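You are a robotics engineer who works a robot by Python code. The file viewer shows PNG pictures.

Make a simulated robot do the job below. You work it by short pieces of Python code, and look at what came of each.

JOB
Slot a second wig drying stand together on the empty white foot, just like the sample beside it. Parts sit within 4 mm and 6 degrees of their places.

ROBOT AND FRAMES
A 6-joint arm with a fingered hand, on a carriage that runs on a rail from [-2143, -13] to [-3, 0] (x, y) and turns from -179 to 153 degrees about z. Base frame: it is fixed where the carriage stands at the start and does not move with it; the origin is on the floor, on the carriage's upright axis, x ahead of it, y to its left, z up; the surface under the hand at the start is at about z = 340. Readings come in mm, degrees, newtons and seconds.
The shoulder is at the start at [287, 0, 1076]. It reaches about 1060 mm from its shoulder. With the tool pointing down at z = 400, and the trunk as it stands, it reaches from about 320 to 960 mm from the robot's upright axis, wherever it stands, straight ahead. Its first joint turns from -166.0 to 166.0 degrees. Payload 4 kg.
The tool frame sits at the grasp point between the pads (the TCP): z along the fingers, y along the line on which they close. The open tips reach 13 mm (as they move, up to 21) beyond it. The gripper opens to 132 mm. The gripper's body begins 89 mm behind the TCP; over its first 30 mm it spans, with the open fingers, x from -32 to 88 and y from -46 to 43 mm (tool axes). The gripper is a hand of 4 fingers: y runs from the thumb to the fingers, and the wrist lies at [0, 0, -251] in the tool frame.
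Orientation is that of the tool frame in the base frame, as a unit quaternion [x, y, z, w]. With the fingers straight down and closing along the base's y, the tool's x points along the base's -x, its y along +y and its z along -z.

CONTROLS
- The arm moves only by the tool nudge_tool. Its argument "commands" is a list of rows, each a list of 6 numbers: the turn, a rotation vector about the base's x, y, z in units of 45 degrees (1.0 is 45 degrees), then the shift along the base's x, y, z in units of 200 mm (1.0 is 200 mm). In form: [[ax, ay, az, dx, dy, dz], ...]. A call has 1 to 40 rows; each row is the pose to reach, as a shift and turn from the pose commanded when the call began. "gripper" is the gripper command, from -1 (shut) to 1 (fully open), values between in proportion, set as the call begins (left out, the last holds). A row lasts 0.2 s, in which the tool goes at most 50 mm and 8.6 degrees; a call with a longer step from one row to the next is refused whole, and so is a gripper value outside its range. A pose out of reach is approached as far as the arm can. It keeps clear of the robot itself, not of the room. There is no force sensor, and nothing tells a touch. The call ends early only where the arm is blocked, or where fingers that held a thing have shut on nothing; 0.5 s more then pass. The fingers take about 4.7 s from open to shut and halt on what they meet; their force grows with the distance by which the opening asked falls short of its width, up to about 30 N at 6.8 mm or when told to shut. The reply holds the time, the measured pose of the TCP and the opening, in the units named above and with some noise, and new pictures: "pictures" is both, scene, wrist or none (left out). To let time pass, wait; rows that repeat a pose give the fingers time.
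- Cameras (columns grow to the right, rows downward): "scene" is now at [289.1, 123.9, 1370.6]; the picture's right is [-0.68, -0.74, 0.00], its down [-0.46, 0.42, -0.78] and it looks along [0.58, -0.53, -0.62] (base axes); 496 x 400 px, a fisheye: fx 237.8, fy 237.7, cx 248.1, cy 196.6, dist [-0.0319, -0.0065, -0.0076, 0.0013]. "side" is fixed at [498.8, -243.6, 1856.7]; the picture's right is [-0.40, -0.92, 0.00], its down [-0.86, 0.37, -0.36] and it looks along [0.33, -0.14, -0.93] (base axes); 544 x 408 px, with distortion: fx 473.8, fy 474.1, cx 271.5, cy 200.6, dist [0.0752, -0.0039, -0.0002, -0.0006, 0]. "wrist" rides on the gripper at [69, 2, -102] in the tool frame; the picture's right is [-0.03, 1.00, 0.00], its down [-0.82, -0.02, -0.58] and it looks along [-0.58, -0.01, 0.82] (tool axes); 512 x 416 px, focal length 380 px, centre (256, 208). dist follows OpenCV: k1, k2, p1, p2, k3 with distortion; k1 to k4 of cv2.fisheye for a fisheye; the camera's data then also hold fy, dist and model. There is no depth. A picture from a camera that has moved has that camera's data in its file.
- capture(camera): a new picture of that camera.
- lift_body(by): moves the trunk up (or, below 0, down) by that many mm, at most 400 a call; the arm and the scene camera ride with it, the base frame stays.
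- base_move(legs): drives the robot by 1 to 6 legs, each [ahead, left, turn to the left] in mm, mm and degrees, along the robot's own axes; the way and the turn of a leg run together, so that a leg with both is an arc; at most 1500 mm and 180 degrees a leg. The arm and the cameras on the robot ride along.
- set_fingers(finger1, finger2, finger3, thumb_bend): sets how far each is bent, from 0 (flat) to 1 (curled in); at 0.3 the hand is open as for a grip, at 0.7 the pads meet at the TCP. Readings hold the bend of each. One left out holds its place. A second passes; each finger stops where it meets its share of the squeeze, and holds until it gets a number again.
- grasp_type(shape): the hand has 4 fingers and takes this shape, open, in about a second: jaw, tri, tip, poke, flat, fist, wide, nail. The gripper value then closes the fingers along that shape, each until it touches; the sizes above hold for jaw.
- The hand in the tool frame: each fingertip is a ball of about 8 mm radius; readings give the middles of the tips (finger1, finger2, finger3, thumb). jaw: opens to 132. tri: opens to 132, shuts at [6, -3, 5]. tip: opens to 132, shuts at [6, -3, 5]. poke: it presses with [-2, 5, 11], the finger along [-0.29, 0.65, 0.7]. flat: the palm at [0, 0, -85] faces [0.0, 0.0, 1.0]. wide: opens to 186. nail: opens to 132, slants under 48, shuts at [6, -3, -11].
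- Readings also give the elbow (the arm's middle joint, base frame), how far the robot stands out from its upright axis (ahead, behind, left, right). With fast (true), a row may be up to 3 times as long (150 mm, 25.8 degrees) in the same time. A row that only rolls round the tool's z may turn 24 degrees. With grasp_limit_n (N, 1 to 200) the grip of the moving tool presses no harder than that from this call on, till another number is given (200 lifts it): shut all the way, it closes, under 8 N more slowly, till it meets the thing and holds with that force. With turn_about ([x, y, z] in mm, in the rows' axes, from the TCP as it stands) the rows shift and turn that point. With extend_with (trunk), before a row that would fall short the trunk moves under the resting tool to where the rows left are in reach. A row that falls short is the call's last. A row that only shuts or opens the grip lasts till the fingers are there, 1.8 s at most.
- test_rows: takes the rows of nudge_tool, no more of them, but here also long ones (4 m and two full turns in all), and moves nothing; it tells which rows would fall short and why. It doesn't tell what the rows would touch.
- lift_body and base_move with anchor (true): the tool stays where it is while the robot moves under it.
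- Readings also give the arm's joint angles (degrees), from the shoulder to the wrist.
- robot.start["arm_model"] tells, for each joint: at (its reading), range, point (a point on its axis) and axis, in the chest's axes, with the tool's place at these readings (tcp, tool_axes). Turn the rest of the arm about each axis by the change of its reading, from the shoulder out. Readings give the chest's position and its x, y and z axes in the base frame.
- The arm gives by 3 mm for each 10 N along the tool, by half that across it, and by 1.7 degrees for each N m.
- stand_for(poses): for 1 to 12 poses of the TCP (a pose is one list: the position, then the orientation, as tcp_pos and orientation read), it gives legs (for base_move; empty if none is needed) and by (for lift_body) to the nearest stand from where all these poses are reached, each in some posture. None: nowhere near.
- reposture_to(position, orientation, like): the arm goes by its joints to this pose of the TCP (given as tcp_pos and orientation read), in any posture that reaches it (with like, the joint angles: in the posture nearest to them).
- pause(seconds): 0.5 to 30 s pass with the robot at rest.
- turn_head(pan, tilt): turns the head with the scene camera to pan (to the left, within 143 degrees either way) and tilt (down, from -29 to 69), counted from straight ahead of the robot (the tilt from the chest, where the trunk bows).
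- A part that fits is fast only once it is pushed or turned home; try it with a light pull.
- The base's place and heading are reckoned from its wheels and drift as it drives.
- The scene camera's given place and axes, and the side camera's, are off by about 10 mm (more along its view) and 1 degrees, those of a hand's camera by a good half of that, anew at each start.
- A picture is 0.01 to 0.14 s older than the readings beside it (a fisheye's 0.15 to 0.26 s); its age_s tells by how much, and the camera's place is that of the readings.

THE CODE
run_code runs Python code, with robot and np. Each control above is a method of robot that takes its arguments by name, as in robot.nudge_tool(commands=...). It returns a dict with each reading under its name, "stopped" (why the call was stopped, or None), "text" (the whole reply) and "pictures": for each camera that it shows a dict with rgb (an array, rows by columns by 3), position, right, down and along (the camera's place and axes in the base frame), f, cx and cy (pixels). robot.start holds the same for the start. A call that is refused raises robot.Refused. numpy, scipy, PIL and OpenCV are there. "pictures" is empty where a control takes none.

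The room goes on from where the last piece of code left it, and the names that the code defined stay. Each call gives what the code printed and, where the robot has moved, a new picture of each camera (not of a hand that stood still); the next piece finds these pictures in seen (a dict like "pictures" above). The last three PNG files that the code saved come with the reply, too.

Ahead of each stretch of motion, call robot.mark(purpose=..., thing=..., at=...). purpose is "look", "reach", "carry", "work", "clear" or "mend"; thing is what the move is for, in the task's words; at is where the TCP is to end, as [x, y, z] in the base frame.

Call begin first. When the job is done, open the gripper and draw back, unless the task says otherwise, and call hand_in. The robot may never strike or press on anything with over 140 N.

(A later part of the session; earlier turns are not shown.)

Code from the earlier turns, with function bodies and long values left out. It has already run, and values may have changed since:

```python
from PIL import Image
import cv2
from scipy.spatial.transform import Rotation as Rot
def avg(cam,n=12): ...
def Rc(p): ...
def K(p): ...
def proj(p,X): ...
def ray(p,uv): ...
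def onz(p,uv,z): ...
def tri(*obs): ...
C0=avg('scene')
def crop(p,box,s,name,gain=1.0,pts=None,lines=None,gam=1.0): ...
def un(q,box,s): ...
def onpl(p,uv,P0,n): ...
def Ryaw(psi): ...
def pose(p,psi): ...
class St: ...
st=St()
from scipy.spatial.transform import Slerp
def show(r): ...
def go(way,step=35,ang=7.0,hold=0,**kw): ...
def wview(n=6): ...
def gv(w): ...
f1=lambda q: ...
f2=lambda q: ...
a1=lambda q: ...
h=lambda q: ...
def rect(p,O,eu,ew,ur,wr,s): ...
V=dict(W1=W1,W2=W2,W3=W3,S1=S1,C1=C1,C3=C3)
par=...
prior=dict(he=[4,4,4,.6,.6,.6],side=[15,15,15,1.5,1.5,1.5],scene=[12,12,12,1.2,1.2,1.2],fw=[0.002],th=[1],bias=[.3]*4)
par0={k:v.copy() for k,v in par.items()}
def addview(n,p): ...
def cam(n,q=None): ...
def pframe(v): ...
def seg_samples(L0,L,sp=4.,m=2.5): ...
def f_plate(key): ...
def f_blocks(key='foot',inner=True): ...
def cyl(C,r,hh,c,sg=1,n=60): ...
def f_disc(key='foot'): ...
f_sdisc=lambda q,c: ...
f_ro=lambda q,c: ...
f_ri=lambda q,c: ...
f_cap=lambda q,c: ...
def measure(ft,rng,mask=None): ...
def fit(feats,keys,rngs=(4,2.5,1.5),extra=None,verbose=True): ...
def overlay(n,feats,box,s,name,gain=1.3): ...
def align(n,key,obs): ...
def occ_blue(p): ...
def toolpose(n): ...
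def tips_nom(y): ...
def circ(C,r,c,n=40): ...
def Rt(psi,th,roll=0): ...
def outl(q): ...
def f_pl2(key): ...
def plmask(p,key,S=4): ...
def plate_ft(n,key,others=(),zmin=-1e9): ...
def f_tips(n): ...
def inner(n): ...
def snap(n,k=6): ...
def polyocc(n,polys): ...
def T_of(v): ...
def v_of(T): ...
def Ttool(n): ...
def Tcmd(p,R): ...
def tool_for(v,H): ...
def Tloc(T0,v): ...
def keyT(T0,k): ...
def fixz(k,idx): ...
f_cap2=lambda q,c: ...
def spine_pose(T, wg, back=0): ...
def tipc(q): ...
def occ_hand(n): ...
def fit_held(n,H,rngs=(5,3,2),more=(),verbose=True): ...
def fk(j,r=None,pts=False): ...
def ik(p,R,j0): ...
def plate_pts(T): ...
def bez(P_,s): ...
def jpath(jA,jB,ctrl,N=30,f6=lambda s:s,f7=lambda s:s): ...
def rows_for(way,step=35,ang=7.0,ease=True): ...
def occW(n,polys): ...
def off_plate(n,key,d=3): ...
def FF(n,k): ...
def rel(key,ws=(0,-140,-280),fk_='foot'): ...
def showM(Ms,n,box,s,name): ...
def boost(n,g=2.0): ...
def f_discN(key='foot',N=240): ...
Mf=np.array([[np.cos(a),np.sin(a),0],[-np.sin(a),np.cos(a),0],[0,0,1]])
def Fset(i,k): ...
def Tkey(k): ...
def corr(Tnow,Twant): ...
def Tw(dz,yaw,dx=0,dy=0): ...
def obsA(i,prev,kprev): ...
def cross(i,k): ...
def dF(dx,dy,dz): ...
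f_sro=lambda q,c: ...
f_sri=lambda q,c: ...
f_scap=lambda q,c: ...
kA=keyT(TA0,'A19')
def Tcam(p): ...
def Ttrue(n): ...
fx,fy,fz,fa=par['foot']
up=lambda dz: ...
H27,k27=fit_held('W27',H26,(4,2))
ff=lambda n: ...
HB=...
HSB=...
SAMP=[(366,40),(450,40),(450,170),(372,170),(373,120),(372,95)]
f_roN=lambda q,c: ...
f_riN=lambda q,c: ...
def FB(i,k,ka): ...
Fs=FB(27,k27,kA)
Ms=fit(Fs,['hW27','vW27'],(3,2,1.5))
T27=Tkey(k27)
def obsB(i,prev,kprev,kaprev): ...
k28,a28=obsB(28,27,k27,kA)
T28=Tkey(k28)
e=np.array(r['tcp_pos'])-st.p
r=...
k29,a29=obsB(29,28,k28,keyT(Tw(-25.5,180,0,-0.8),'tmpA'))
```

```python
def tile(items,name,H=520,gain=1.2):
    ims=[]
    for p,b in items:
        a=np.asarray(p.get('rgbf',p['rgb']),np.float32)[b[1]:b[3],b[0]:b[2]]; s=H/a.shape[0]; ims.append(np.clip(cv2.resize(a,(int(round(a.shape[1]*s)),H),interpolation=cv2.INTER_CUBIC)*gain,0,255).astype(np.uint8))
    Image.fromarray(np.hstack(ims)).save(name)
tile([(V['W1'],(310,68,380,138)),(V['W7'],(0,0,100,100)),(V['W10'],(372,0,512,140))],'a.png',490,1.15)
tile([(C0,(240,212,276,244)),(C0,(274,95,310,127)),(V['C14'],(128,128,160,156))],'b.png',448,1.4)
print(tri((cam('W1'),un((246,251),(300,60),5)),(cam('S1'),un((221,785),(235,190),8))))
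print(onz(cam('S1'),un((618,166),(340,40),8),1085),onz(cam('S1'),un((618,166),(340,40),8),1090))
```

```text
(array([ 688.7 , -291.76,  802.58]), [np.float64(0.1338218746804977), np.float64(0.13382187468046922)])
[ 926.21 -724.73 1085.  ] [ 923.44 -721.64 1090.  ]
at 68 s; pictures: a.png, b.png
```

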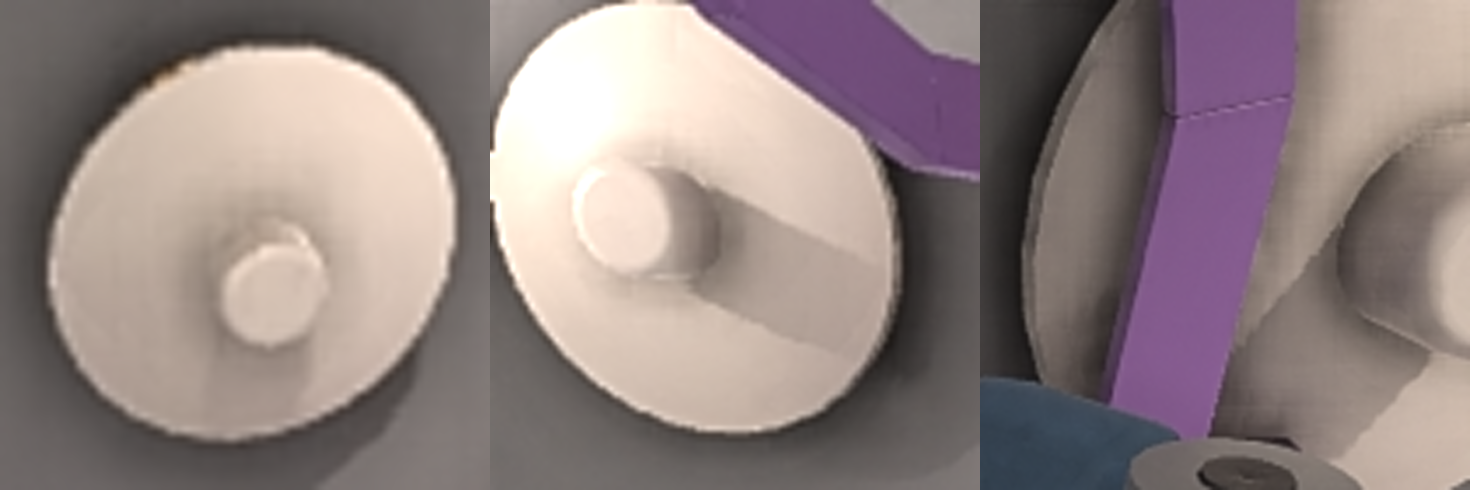

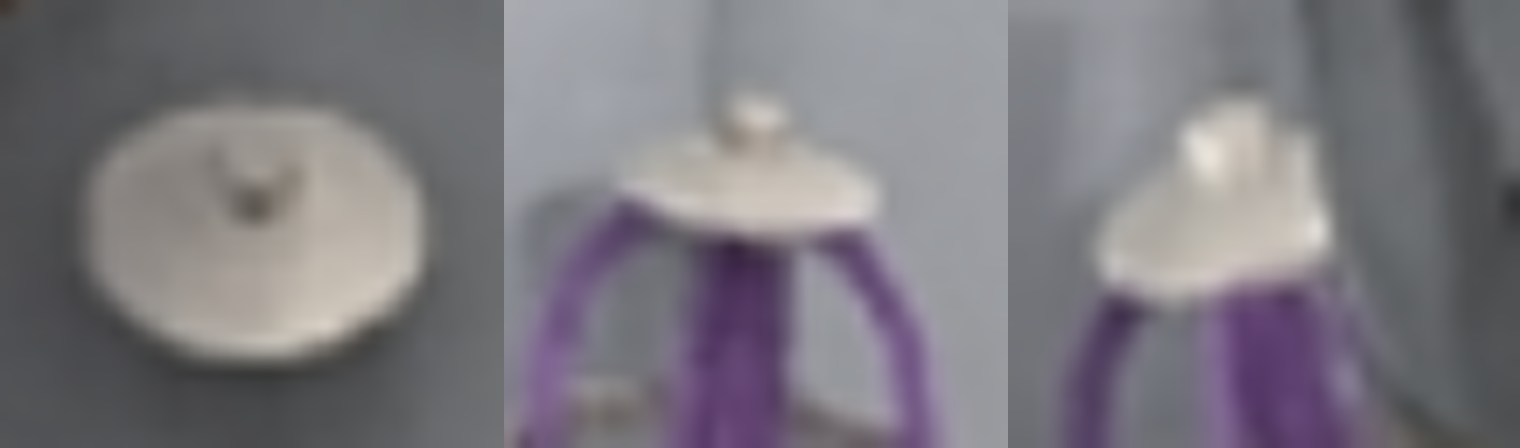

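```python
rc=par['ring'].copy(); qd=np.radians(fa+225); er=np.array([np.cos(qd),np.sin(qd),0]); psiR=fa+135
RR=Rt(psiR,0,10); print(RR.as_matrix(), er)   # tool z leans inward, wrist outward
zt=rc[2]-par['rdim'][2]; pR=np.r_[rc[:2],zt+11.5]+75.2*er-RR.apply([0,0,5]); print(pR,zt)
robot.mark(purpose="clear",thing="purple plate with the slot at the bottom",at=[float(x) for x in st.p+dF(0,45,140)])
r=go([(st.p+[0,0,5],st.R)],step=3,hold=3,gripper=gv(38))
p0=st.p.copy(); pC=p0+dF(0,50,125)
jA,_=ik(pC,st.R,st.last['joint angles']); pP=pR+[0,0,60]; jP,e=ik(pP,RR,[28,70,0,60,0,50,101]); print(jA,jP,e)
wayR,js=jpath(jA,jP,[pC,pC+[-20,-10,110],(640,-600,1200),(617,-750,1000),pP],N=24)
stand=np.vstack([plate_pts(Tkey(k29)),plate_pts(Tkey(a29))])
HP=np.array([[x,y,z] for x in(-28,28) for y,z in((30,10),(-30,10),(55,-40),(-55,-40),(46,-90),(-46,-90),(0,-85),(46,-140),(-46,-140))]+[[88,0,-95],[88,0,-120]]+[[60*np.cos(a),60*np.sin(a),z] for a in np.arange(6) for z in(-200,-250)])
def clear(way,obst):
    return [int(np.linalg.norm((p+R.apply(HP))[:,None]-obst,axis=2).min()) for p,R in way]
print(clear(wayR,stand)); print(clear(wayR,stand+[165,-243,30]))
for (p,R),j in list(zip(wayR,js))[::2]: print(p.round(),j.round(),R.as_matrix()[:,2])
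pre=[(p0+dF(0,28,4),st.R),(p0+dF(0,42,40),st.R),(pC,st.R)]
rows,_=rows_for(pre+wayR,32,8); print(len(rows),robot.test_rows(commands=rows)['text'])
```

```text
[[ 0.33 -0.93  0.16]
 [-0.94 -0.32  0.06]
 [ 0.   -0.17 -0.98]] [-0.94 -0.33  0.  ]
[ 616.07 -752.14  777.49] 761.0663861786007
{'stopped': None, 'clock': 69.3, 'tcp_pos': [766.4, -478.3, 978.3], 'orientation': [0.377, -0.6, 0.372, 0.6], 'gripper_width': 37.7, 'bend': [0.58, 0.59, 0.58, 0.58], 'fingertips': [[18.3, 27.7, 4.4], [-18.8, 26.5, 5.1], [-17.6, -27.1, 4.7], [19.5, -26.3, 5.5]], 'joint angles': [-22.2, 68.3, 0.0, 74.8, 103.0, -99.3, 53.9], 'chest position': [219.1, -136.7, 1135.9]}
cmd [ 767.48 -478.13  976.95] err [-1.08 -0.17  1.35] [ 0.1   0.21 -0.35]
[ -26.23   57.64    0.     75.17  103.94 -104.27   44.5 ] [28.45 64.62  0.   62.76 12.61 51.5  92.47] 5.456854372531961e-06
[51, 61, 67, 73, 79, 84, 85, 84, 84, 86, 88, 93, 100, 104, 110, 116, 124, 134, 144, 152, 155, 160, 166, 174]
[258, 260, 261, 260, 257, 253, 248, 241, 234, 226, 219, 212, 207, 203, 200, 199, 196, 196, 199, 199, 197, 199, 203, 210]
[ 785. -436. 1119.] [-27.  52.   0.  85. 100. -98.  47.] [-0.31 -0.95 -0.02]
[ 771. -451. 1145.] [-26.  40.   0. 100.  93. -85.  50.] [-0.09 -0.99 -0.1 ]
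[ 751. -474. 1160.] [-22.  31.   0. 111.  85. -72.  54.] [ 0.09 -0.98 -0.19]
[ 729. -505. 1164.] [-16.  24.   0. 117.  77. -59.  58.] [ 0.22 -0.93 -0.29]
[ 707. -540. 1156.] [ -8.  20.   0. 121.  70. -46.  62.] [ 0.3  -0.87 -0.39]
[ 685. -578. 1137.] [  1.  19.   0. 121.  62. -33.  66.] [ 0.36 -0.8  -0.49]
[ 665. -617. 1109.] [  9.  21.   0. 119.  54. -20.  70.] [ 0.39 -0.71 -0.59]
[ 648. -654. 1071.] [ 16.  25.   0. 114.  47.  -7.  74.] [ 0.41 -0.59 -0.7 ]
[ 635. -688. 1026.] [ 22.  31.   0. 106.  39.   6.  78.] [ 0.41 -0.45 -0.79]
[ 625. -717.  975.] [26. 40.  0. 96. 32. 19. 82.] [ 0.39 -0.3  -0.87]
[ 619. -738.  921.] [29. 49.  0. 84. 24. 32. 86.] [ 0.33 -0.14 -0.93]
[ 616. -750.  865.] [29. 59.  0. 70. 16. 45. 90.] [ 0.23 -0.   -0.97]
26 every row is in reach
fingertips at the last pose, as now bent (base frame): [[598.0, -778.0, 827.0], [586.0, -744.0, 827.0], [636.0, -727.0, 838.0], [647.0, -762.0, 837.0]]
at 69 s; pictures: scene, wrist, side
```

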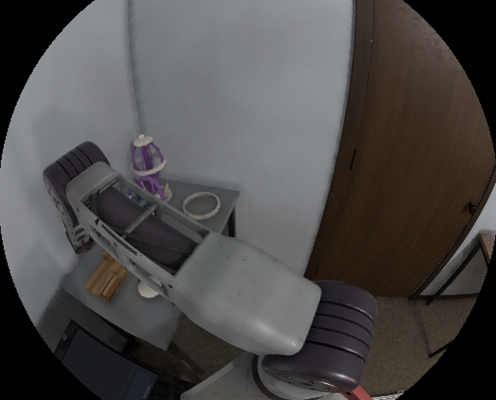

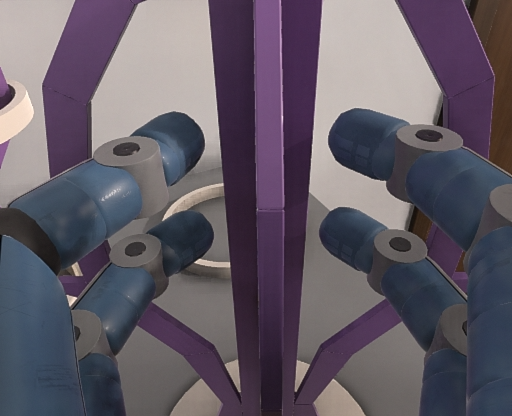

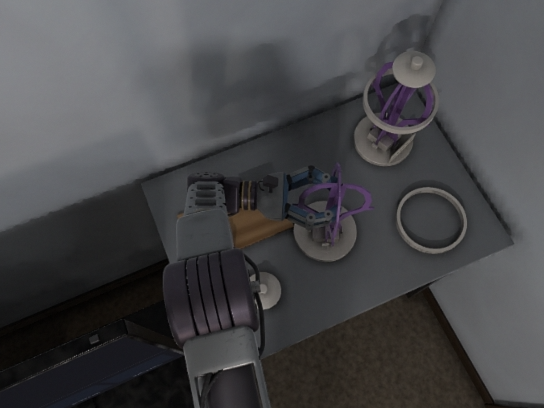

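```python
r=go(pre,step=22)
robot.mark(purpose="reach",thing="white ring",at=[float(x) for x in pR])
wayR,js=jpath(jA,ik(pR+[0,0,35],RR,jP)[0],[pC,pC+[-20,-10,100],(640,-600,1190),(617,-750,1000),pR+[0,0,35]],N=24)
r=go(wayR,step=30,ang=7,gripper=gv(24),hold=1)
snap('W30'); occ_hand('W30'); addview('S30',avg('side',16)); boost('S30'); prior['vW30']=[2,2,2,.12,.12,.12]
F30=[('W30',f_roN,'L'),('W30',f_riN,'L')]
overlay('W30',F30,(0,0,512,416),2,'a.png')
```

```text
{'stopped': None, 'clock': 71.4, 'tcp_pos': [788.6, -433.4, 1101.4], 'orientation': [0.378, -0.599, 0.373, 0.599], 'gripper_width': 37.7, 'bend': [0.58, 0.59, 0.58, 0.58], 'fingertips': [[18.2, 26.7, 6.6], [-17.7, 26.8, 6.1], [-17.6, -27.1, 4.7], [18.7, -26.9, 5.7]], 'joint angles': [-26.2, 57.6, 0.0, 75.3, 104.1, -104.4, 44.3], 'chest position': [219.1, -136.7, 1135.8]}
cmd [ 789.23 -433.11 1101.95] err [-0.63 -0.29 -0.55] [ 0.1   0.21 -0.12]
{'stopped': None, 'clock': 76.5, 'tcp_pos': [615.9, -752.9, 812.9], 'orientation': [0.813, -0.575, 0.048, -0.07], 'gripper_width': 23.8, 'bend': [0.63, 0.63, 0.63, 0.63], 'fingertips': [[17.9, 19.7, 5.7], [-17.5, 19.9, 4.9], [-19.0, -19.8, 5.6], [18.0, -19.4, 5.5]], 'joint angles': [28.4, 66.9, 0.0, 62.1, 12.6, 50.0, 92.1], 'chest position': [219.0, -136.7, 1135.9]}
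cmd [ 616.07 -752.14  812.49] err [-0.17 -0.76  0.41] [0.05 0.29 0.26]
W30 tool [ 613.19 -753.32  811.83] err [-2.88 -1.18 -0.66] [-0.03  0.23  0.14]
at 77 s; pictures: scene, wrist, side, a.png
```

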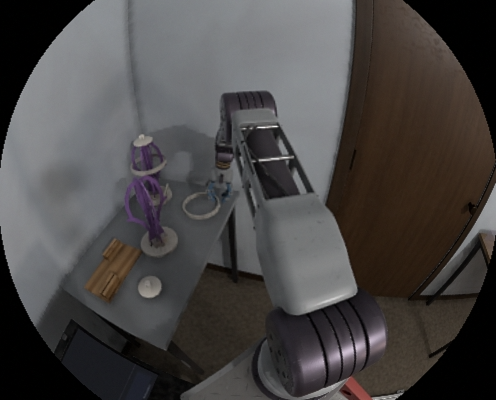

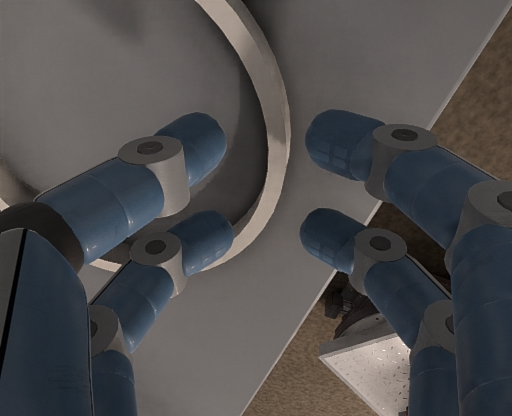

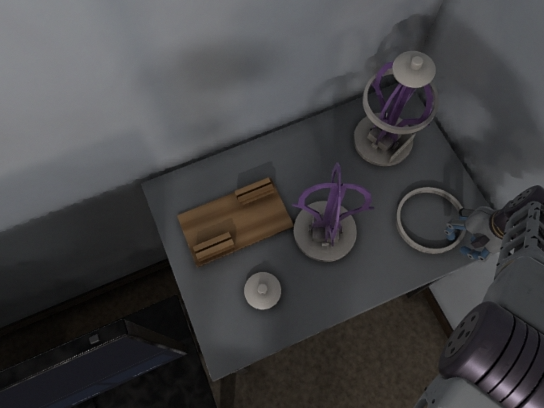

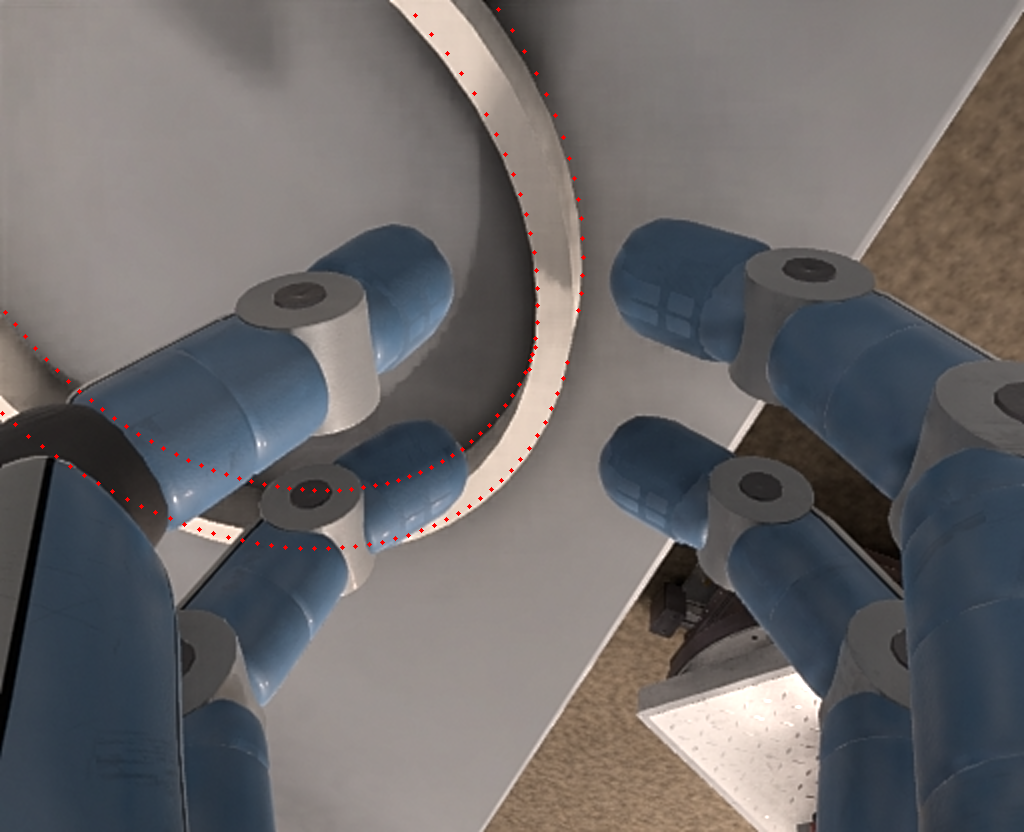

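```python
f_rit=lambda q,c:cyl(q['ring'],q['rdim'][1],0,c,-1,n=120)
occW('W30',[[(0,195),(45,190),(118,150),(125,135),(160,125),(195,108),(232,125),(232,170),(195,205),(238,212),(238,255),(190,280),(145,330),(145,416),(0,416)],HB[1]])
V['W30']['L']=V['W30']['rgbf'].mean(2)*2
F30=[('W30',f_roN,'L'),('W30',f_rit,'L')]
Ms=fit(F30,['vW30'],(7,4,2)); showM(Ms,'W30',(0,0,512,416),2,'a.png')
Tn=Ttrue('W30'); print(Tn[:3,3],st.p)
sA=keyT(Tw(-25.5,180),'sA'); sB=keyT(Tw(-25.5,90),'sB')
def exs(q):
    o=[]
    for k in(sA,sB):
        O,u,n,w=k(q); b=Mf@(O-280*w-par['foot'][:3]); o+=[b[0]/.7,b[1]/.7,(b[2]+25.5)/1,u[2]/.004]
    return np.array(o)
fit([plate_ft('S30',sA,[sB],802),plate_ft('S30',sB,[sA],802)],['sA','sB'],(2.5,1.5),extra=exs); rel(sA);rel(sB)
crop(V['S30'],(280,150,390,270),8,'b.png',1.7)
```

```text
[('W30', 28, 0.16), ('W30', 28, 0.18)]
vW30 [ 0.16 -1.37 -0.85  0.05  0.03  0.02] +- [0.33 0.39 0.73 0.11 0.12 0.12]
[ 613.53 -754.98  811.64] [ 616.07 -752.14  812.49]
[('S30', 334, 0.16), ('S30', 83, 0.08)]
sA [-0.12 -0.88 -0.49  0.12 -0.01  0.  ] +- [0.37 0.38 0.89 0.12 0.1  0.16]
sB [-0.54 -0.65  0.    0.12 -0.08 -0.06] +- [0.64 0.48 0.94 0.15 0.17 0.18]
 w 0 [  0.28  -0.85 254.01]
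 w -140 [  0.19  -0.57 114.01]
 w -280 [  0.09  -0.29 -25.99]
 yaw 0.0022486504948489028
 w 0 [ -0.2   -0.82 254.5 ]
 w -140 [ -0.15  -0.48 114.5 ]
 w -280 [ -0.09  -0.13 -25.5 ]
 yaw -0.06411380196641403
at 77 s; pictures: a.png, b.png
```

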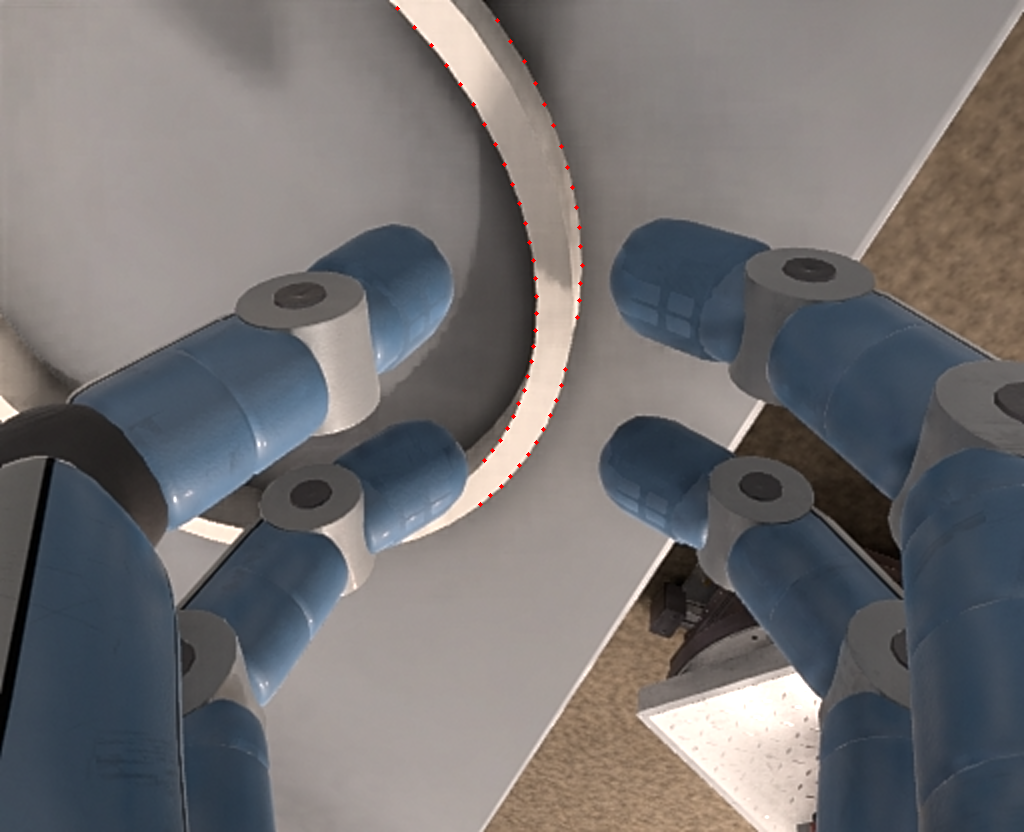

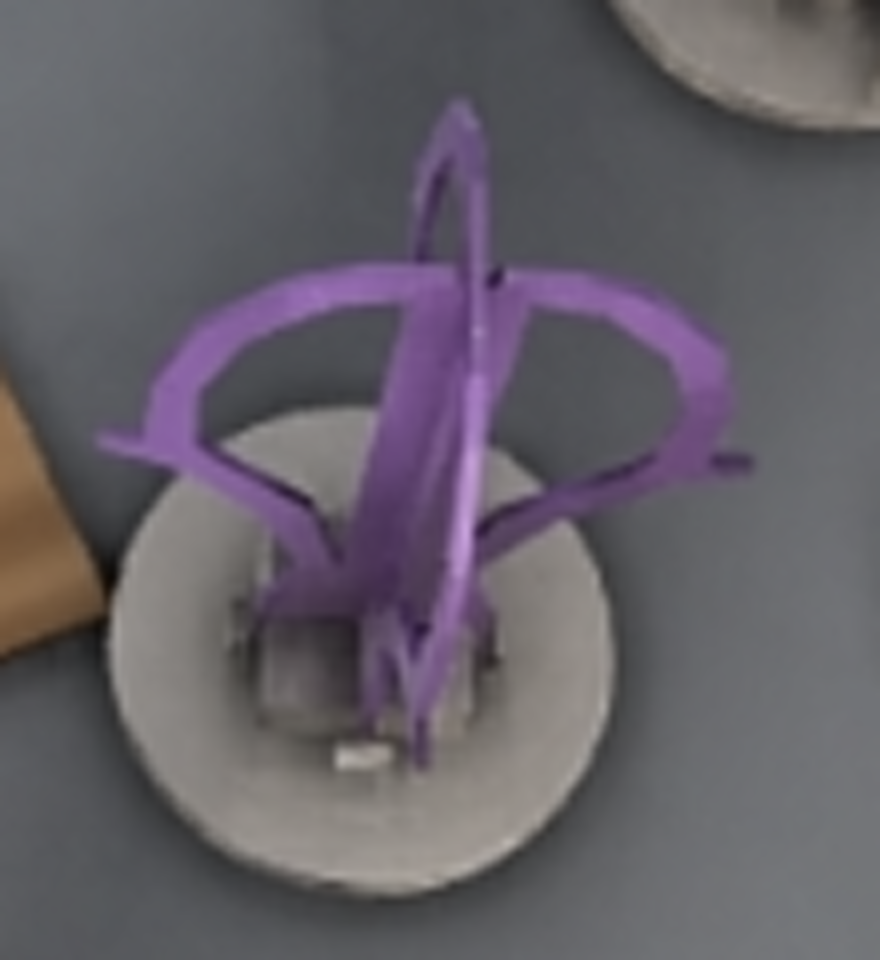

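```python
want=Tcmd(np.r_[rc[:2],zt+11.3]+75.2*er-RR.apply([0,-0.8,5]),RR)
r=go([corr(Tn,want)],step=9,gripper=gv(17))
snap('W31'); V['W31']['L']*=2; prior['vW31']=[2,2,2,.12,.12,.12]
HR=[[(0,195),(45,190),(128,150),(135,135),(170,125),(205,108),(243,125),(243,170),(205,205),(247,212),(247,255),(200,280),(155,330),(155,416),(0,416)],[(x-10,y) for x,y in HB[1]]]
occW('W31',HR); Ms=fit([('W31',f_roN,'L'),('W31',f_rit,'L')],['vW31'],(7,4,2)); print(Ttrue('W31')[:3,3],want[:3,3])
```

```text
{'stopped': None, 'clock': 78.0, 'tcp_pos': [617.2, -750.4, 779.5], 'orientation': [0.813, -0.575, 0.052, -0.073], 'gripper_width': 16.5, 'bend': [0.65, 0.65, 0.65, 0.65], 'fingertips': [[18.4, 15.6, 5.3], [-18.5, 15.6, 4.4], [-17.9, -15.5, 5.5], [18.5, -15.6, 4.7]], 'joint angles': [28.3, 69.8, 0.0, 61.4, 13.7, 47.7, 91.1], 'chest position': [219.0, -136.7, 1135.9]}
cmd [ 617.86 -749.57  778.02] err [-0.66 -0.83  1.48] [-0.03 -0.03  0.38]
W31 tool [ 615.23 -750.69  780.44] err [-2.63 -1.13  2.42] [0.   0.02 0.18]
[('W31', 35, 0.17), ('W31', 37, 0.21)]
vW31 [ 0.06 -1.72  0.62  0.08  0.04  0.02] +- [0.26 0.31 0.41 0.11 0.11 0.12]
[ 615.72 -751.78  778.83] [ 615.32 -752.4   777.15]
at 78 s; pictures: scene, wrist, side
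```

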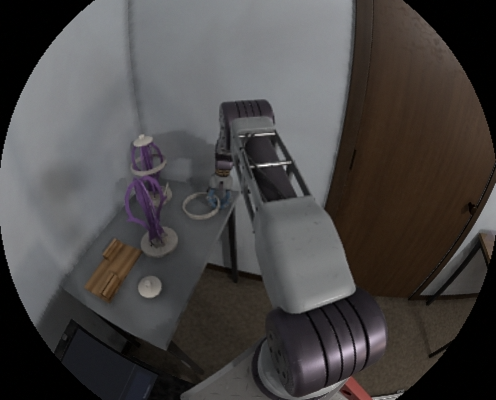

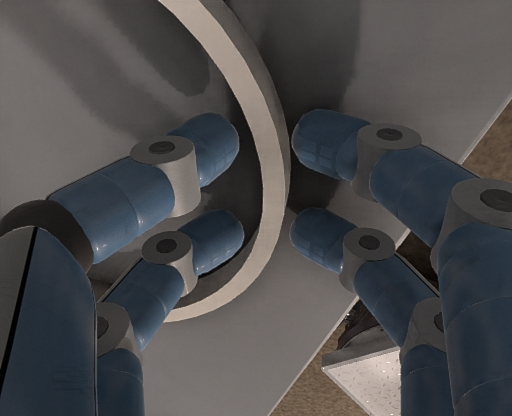

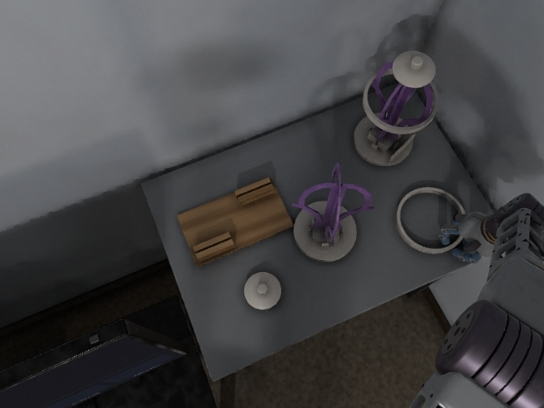

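```python
RR8=Rt(psiR,0,8); want=Tcmd(np.r_[rc[:2],zt+11.3]+75.2*er-RR8.apply([0,-0.8,5]),RR8)
r=go([corr(Ttrue('W31'),want)],gripper=gv(12.5))
r=go([(st.p,st.R)],gripper=-1,hold=3,grasp_limit_n=26)
snap('W32'); V['W32']['L']*=2; addview('S32',avg('side',12))
def ringT(T0,k):
    par.setdefault(k,np.zeros(6))
    def mk(idx,sg,top=False,n=120):
        def f(q,c):
            T=Tloc(T0,q[k]); R=T[:3,:3]; X,Tt,N=cyl([0,0,0],q['rdim'][idx],0 if top else q['rdim'][2],(c-T[:3,3])@R,sg,n)
            return T[:3,3]+X@R.T,Tt@R.T,N@R.T
        return f
    return dict(o=mk(0,1),i=mk(1,-1),it=mk(1,-1,True),T=lambda:Tloc(T0,par[k]),k=k)
TR0=np.eye(4);TR0[:3,3]=rc; g32=ringT(TR0,'r32'); par['vW32']=par['vW31'].copy()
overlay('W32',[('W32',g32['o'],'L'),('W32',g32['it'],'L')],(100,0,420,340),3,'a.png')
```

```text
{'stopped': None, 'clock': 78.7, 'tcp_pos': [618.3, -750.2, 778.4], 'orientation': [0.811, -0.58, 0.041, -0.058], 'gripper_width': 11.7, 'bend': [0.7, 0.69, 0.69, 0.67], 'fingertips': [[17.8, 10.6, 3.1], [-17.8, 10.0, 4.0], [-18.3, -10.0, 4.0], [17.6, -11.3, 3.9]], 'joint angles': [27.7, 70.2, 0.0, 60.6, 10.7, 48.2, 94.2], 'chest position': [219.1, -136.7, 1135.9]}
cmd [ 617.59 -750.14  776.29] err [ 0.71 -0.06  2.11] [ 0.   -0.09 -0.17]
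{'stopped': None, 'clock': 80.0, 'tcp_pos': [618.6, -750.1, 778.3], 'orientation': [0.812, -0.58, 0.041, -0.058], 'gripper_width': 8.6, 'bend': [0.71, 0.71, 0.7, 0.68], 'fingertips': [[18.1, 6.8, 3.3], [-17.5, 8.0, 3.0], [-18.3, -8.0, 4.5], [17.7, -9.2, 3.0]], 'joint angles': [27.7, 70.2, 0.0, 60.6, 10.7, 48.2, 94.2], 'chest position': [219.1, -136.7, 1135.9]}
cmd [ 617.59 -750.14  776.29] err [1.01 0.04 2.01] [-0.   -0.08 -0.11]
W32 tool [ 615.33 -750.63  776.57] err [-2.26 -0.49  0.28] [-0.   -0.01  0.03]
at 80 s; pictures: scene, wrist, side, a.png
```

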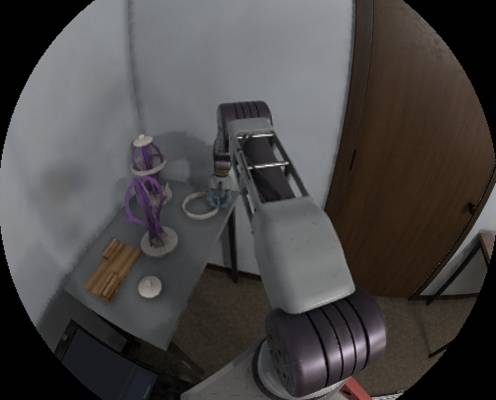

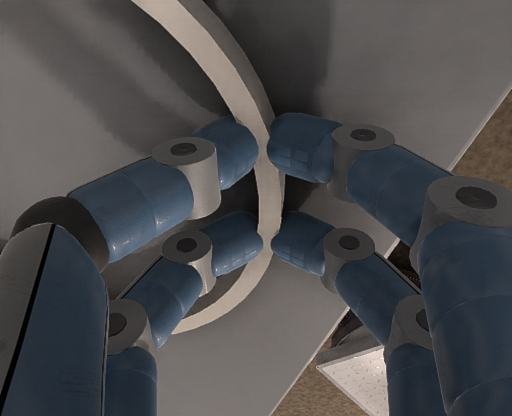

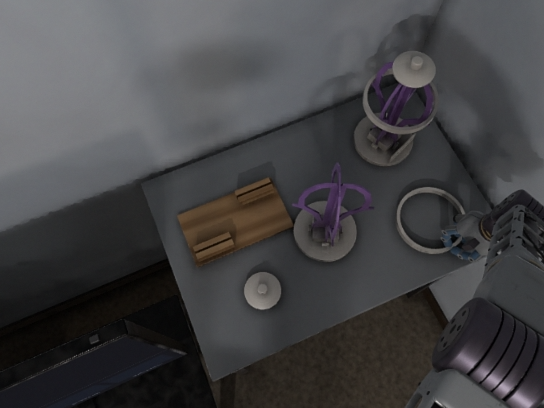

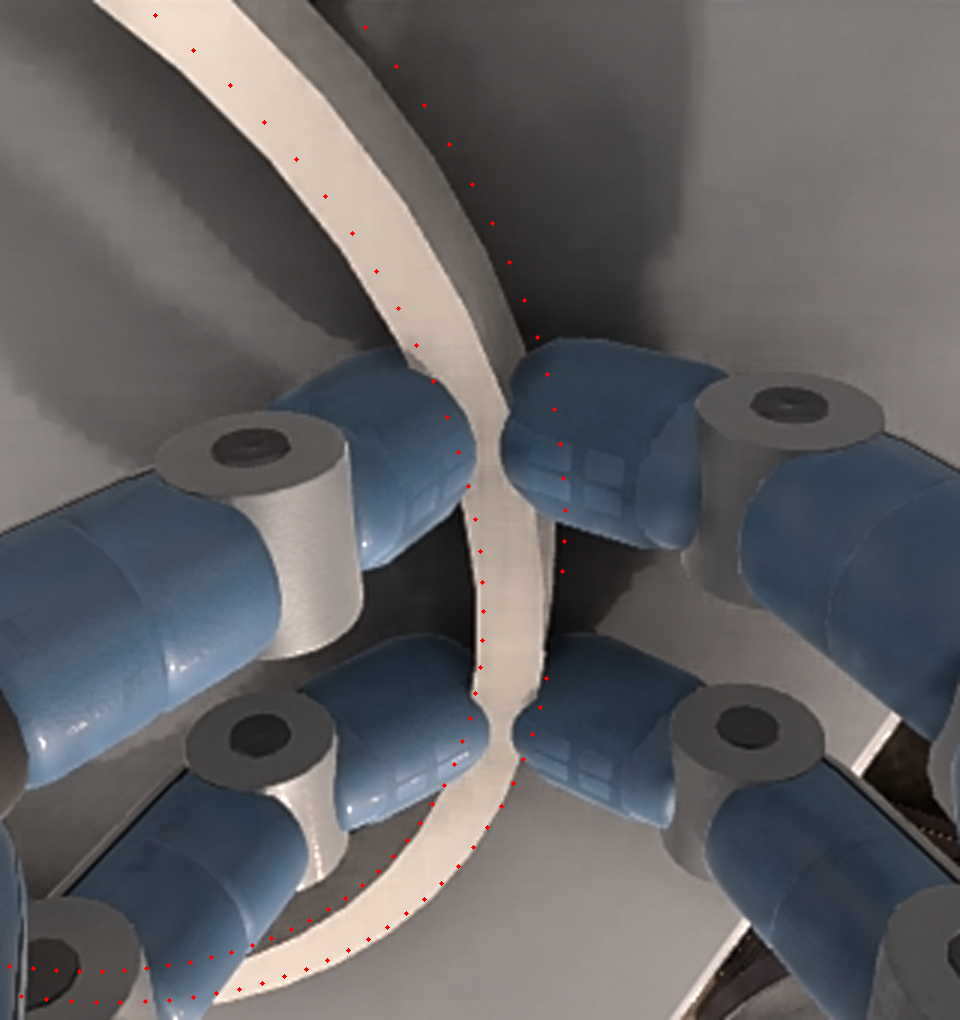

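```python
robot.mark(purpose="carry",thing="white ring",at=[692,-509,953])
r=go([(st.p+[0,0,32],st.R)],step=8)
HR2=[[(0,195),(45,190),(148,150),(155,135),(190,125),(232,110),(263,135),(263,172),(222,195),(222,207),(268,222),(268,260),(215,282),(210,300),(178,325),(165,350),(165,416),(0,416)],[(262,135),(280,108),(345,118),(400,130),(512,175),(512,416),(390,416),(380,320),(325,285),(265,260),(265,228),(285,207),(325,205),(325,188),(262,172)]]
def obsR(i,Hin,vprev,hand_r=20,others=()):
    W,S,C='W%d'%i,'S%d'%i,'C%d'%i
    snap(W); V[W]['L']*=2; addview(S,avg('side',12)); addview(C,avg('scene')); par['v'+C]=par['vC9'].copy(); occW(W,HR2)
    par['v'+W]=vprev.copy(); par0['v'+W]=vprev.copy(); prior['v'+W]=[1.3,1.3,1.3,.1,.1,.1]
    return ringT(Ttrue(W)@Hin,'r%d'%i)
def fitR(i,g,rngs=(4,2.5,1.5),fs=None,only=None):
    W,S,C='W%d'%i,'S%d'%i,'C%d'%i; t=toolpose(W)[0]
    far=lambda X,uv:(np.linalg.norm(X-t,axis=1)>55)
    ex=lambda q:q[g['k']][5:]*10
    Fs=[(W,g['o'],'L'),(W,g['it'],'L')]+[(n,g[x],'L',far) for n in(S,C) for x in 'oi']
    fit(Fs[2:],[g['k']],rngs[:2],extra=ex,verbose=False)
    Ms=fit(Fs,[g['k'],'v'+W],(8,)+rngs,extra=ex); T=g['T'](); nz=T[:3,2]
    print('ring',T[:3,3],'rel',Mf@(T[:3,3]-par['foot'][:3]),'far side up by',np.degrees(nz@er),'side tilt',np.degrees(nz@np.cross([0,0,1],er)))
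    return Ms,np.linalg.inv(Ttrue(W))@T
Hr=np.linalg.inv(Ttrue('W32'))@TR0; Hr[0,3]-=4
g33=obsR(33,Hr,par['vW31']); Ms,Hr33=fitR(33,g33); print(Hr33)
showM(Ms,'W33',(100,0,420,340),3,'a.png'); showM(Ms,'S33',(385,170,500,270),8,'b.png')
```

```text
{'stopped': None, 'clock': 81.3, 'tcp_pos': [617.3, -750.5, 808.1], 'orientation': [0.812, -0.58, 0.041, -0.058], 'gripper_width': 8.6, 'bend': [0.71, 0.71, 0.7, 0.68], 'fingertips': [[18.1, 6.8, 3.3], [-17.5, 8.0, 3.0], [-18.3, -8.0, 4.5], [17.7, -9.2, 3.0]], 'joint angles': [27.7, 67.2, 0.0, 62.0, 10.4, 49.8, 94.6], 'chest position': [219.0, -136.6, 1135.9]}
cmd [ 617.59 -750.14  808.29] err [-0.29 -0.36 -0.19] [-0.   -0.08 -0.11]
W33 tool [ 613.67 -753.49  807.19] err [-3.92 -3.35 -1.1 ] [ 0.01  0.06 -0.1 ]
[('W33', 26, 0.09), ('W33', 23, 0.3), ('S33', 83, 0.13), ('S33', 84, 0.11), ('C33', 84, 0.12), ('C33', 80, 0.19)]
r33 [ 1.74 -0.56 -0.34  0.36 -1.23 -0.  ] +- [0.26 0.33 0.57 0.17 0.29 0.1 ]
vW33 [-0.41 -2.02  2.05  0.12  0.05  0.02] +- [0.32 0.66 0.66 0.1  0.1  0.1 ]
ring [ 686.74 -726.92  806.92] rel [  36.66 -251.74    8.57] far side up by 1.2124756679651116 side tilt -0.03443291638142456
[[  0.33  -0.95  -0.    -2.11]
 [ -0.94  -0.32  -0.12 -76.65]
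 [  0.11   0.04  -0.99   8.06]
 [  0.     0.     0.     1.  ]]
at 81 s; pictures: scene, wrist, side, a.png, b.png
```

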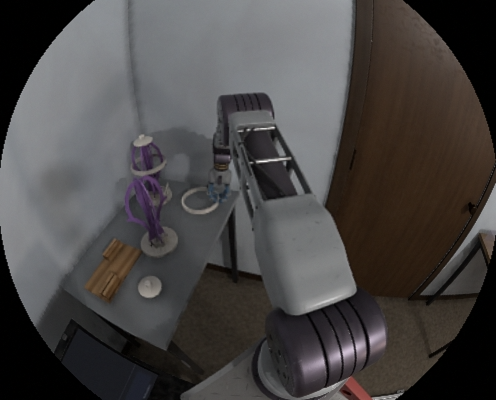

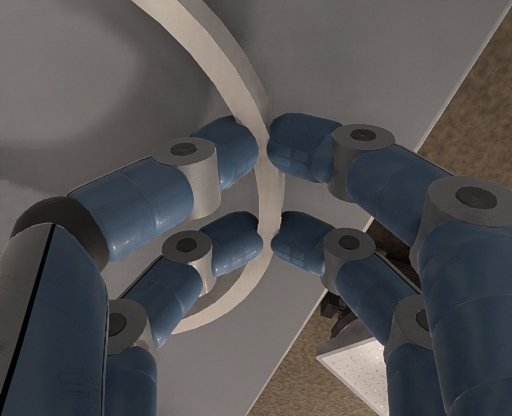

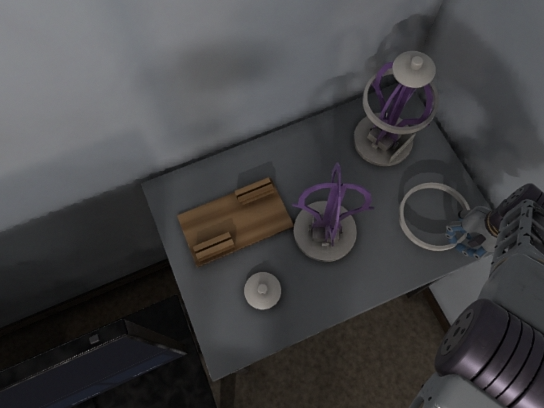

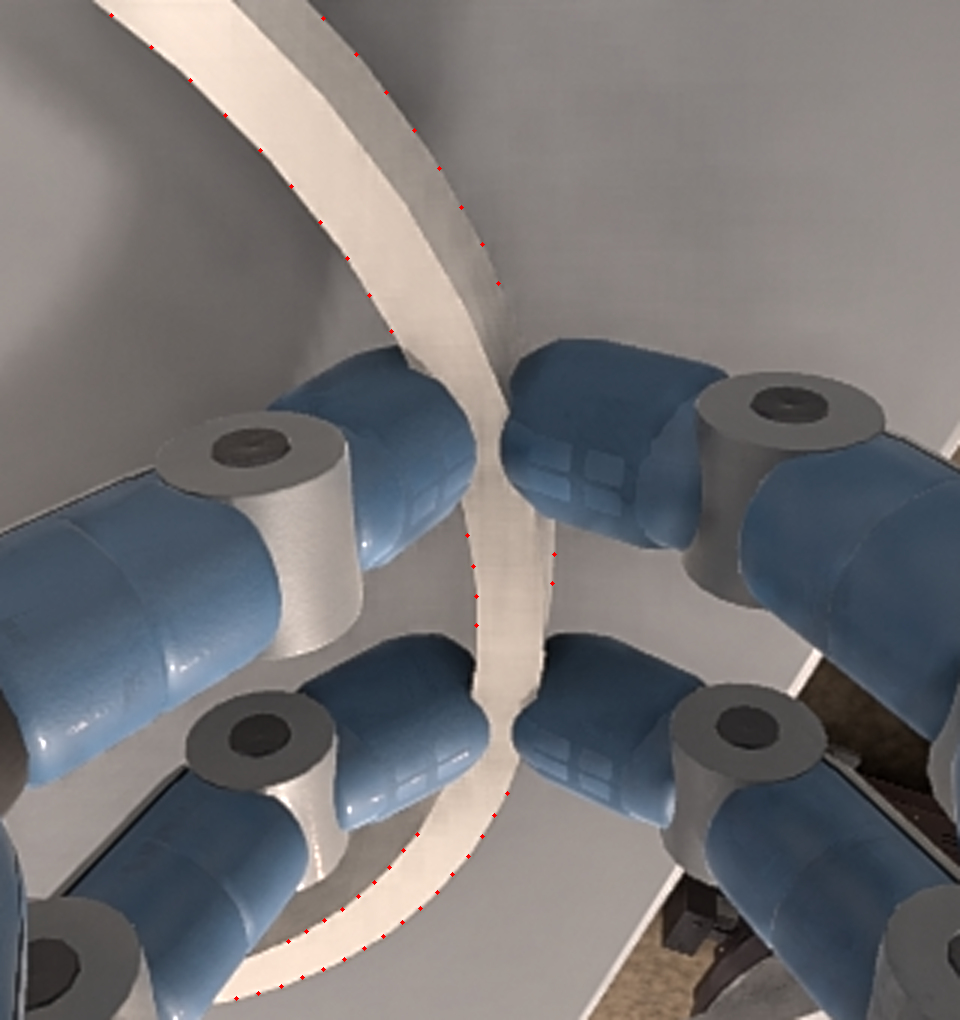

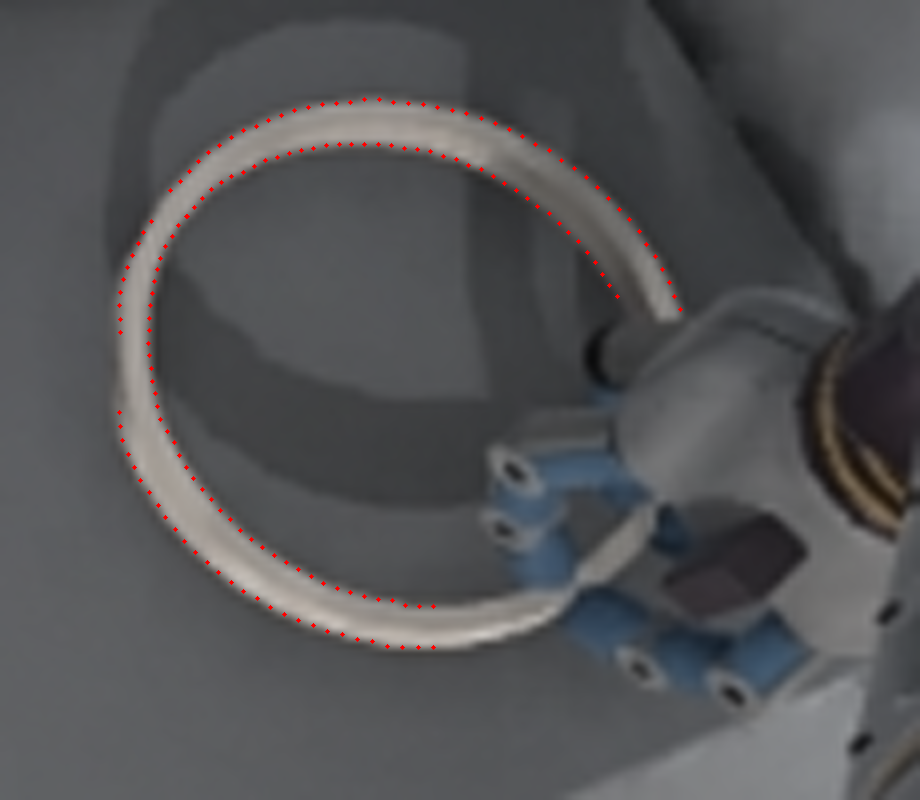

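```python
Tn=Ttrue('W33'); cS=par['foot'][:3]+dF(0,-0.6,0); ztop=fz+254.4
def ringpose(z,yaw=-3.2,tilt=8.5,c=cS,H=None):
    H=Hr33 if H is None else H; R=Rt(psiR+yaw,0,tilt); return Tcmd(np.r_[c[:2],z]-R.apply(H[:3,3]),R)
pa,Ra=corr(Tn,ringpose(ztop+16+8)); pb,_=corr(Tn,ringpose(ztop+16-38))
Rm=Slerp([0,1],Rot.concatenate([st.R,Ra]))
wayQ=[(bez([st.p,st.p+[0,0,260],(st.p[0]+25,st.p[1]+80,1150),pa+[0,0,70],pa],s),Rm(s)) for s in np.linspace(0,1,21)[1:]]+[(pb,Ra)]
rp=np.vstack([cyl([0,0,z],77.5,0,np.zeros(3))[0] for z in(0,-16)])
print([int(np.linalg.norm((lambda T:T[:3,3]+rp@T[:3,:3].T)(Tcmd(p,R)@Hr33)[:,None]-stand,axis=2).min()) for p,R in wayQ])
r=go(wayQ[:-2],step=28); r=go(wayQ[-2:],step=14,hold=1)
g34=obsR(34,Hr33,par['vW33']); Ms,Hr34=fitR(34,g34); print(Hr34)
showM(Ms,'W34',(0,0,512,416),2,'a.png'); showM(Ms,'S34',(275,140,400,270),8,'b.png')
```

```text
[114, 89, 78, 76, 73, 67, 61, 58, 53, 51, 52, 54, 57, 58, 58, 58, 58, 56, 47, 37, 11]
{'stopped': None, 'clock': 85.6, 'tcp_pos': [690.7, -508.3, 1090.3], 'orientation': [0.798, -0.598, 0.044, -0.06], 'gripper_width': 8.9, 'bend': [0.71, 0.71, 0.7, 0.68], 'fingertips': [[18.1, 6.8, 3.3], [-17.5, 8.0, 3.0], [-18.3, -8.0, 4.5], [17.7, -9.2, 3.0]], 'joint angles': [9.2, 27.9, 0.0, 92.0, 8.9, 56.0, 117.8], 'chest position': [219.0, -136.7, 1135.9]}
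cmd [ 692.01 -506.89 1090.41] err [-1.31 -1.41 -0.11] [-0.01  0.05  0.04]
{'stopped': None, 'clock': 87.1, 'tcp_pos': [692.6, -506.5, 1030.7], 'orientation': [0.798, -0.598, 0.043, -0.061], 'gripper_width': 8.9, 'bend': [0.71, 0.71, 0.7, 0.68], 'fingertips': [[18.1, 6.8, 3.3], [-17.5, 8.0, 3.0], [-18.3, -8.0, 4.5], [17.7, -9.2, 3.0]], 'joint angles': [8.9, 31.4, 0.0, 95.9, 9.9, 48.6, 116.4], 'chest position': [219.0, -136.7, 1135.9]}
cmd [ 692.73 -504.53 1031.43] err [-0.13 -1.97 -0.73] [0.14 0.1  0.2 ]
W34 tool [ 689.16 -507.45 1032.12] err [-3.56 -2.92  0.7 ] [0.14 0.14 0.11]
[('W34', 19, 0.2), ('W34', 10, 0.25), ('S34', 69, 0.12), ('S34', 42, 0.21), ('C34', 52, 0.16), ('C34', 43, 0.26)]
r34 [-0.47  0.15  4.47  0.07 -0.68 -0.  ] +- [0.33 0.25 0.57 0.34 0.37 0.1 ]
vW34 [-0.57  0.53  0.27  0.05  0.04  0.01] +- [0.35 0.61 0.76 0.1  0.1  0.1 ]
ring [ 762.93 -484.18 1037.01] rel [ -0.33  -0.03 238.66] far side up by 2.389200231080475 side tilt -0.11706025437558543
[[  0.33  -0.95  -0.    -1.24]
 [ -0.94  -0.32  -0.11 -76.71]
 [  0.1    0.04  -0.99   6.6 ]
 [  0.     0.     0.     1.  ]]
at 87 s; pictures: scene, wrist, side, a.png, b.png
```

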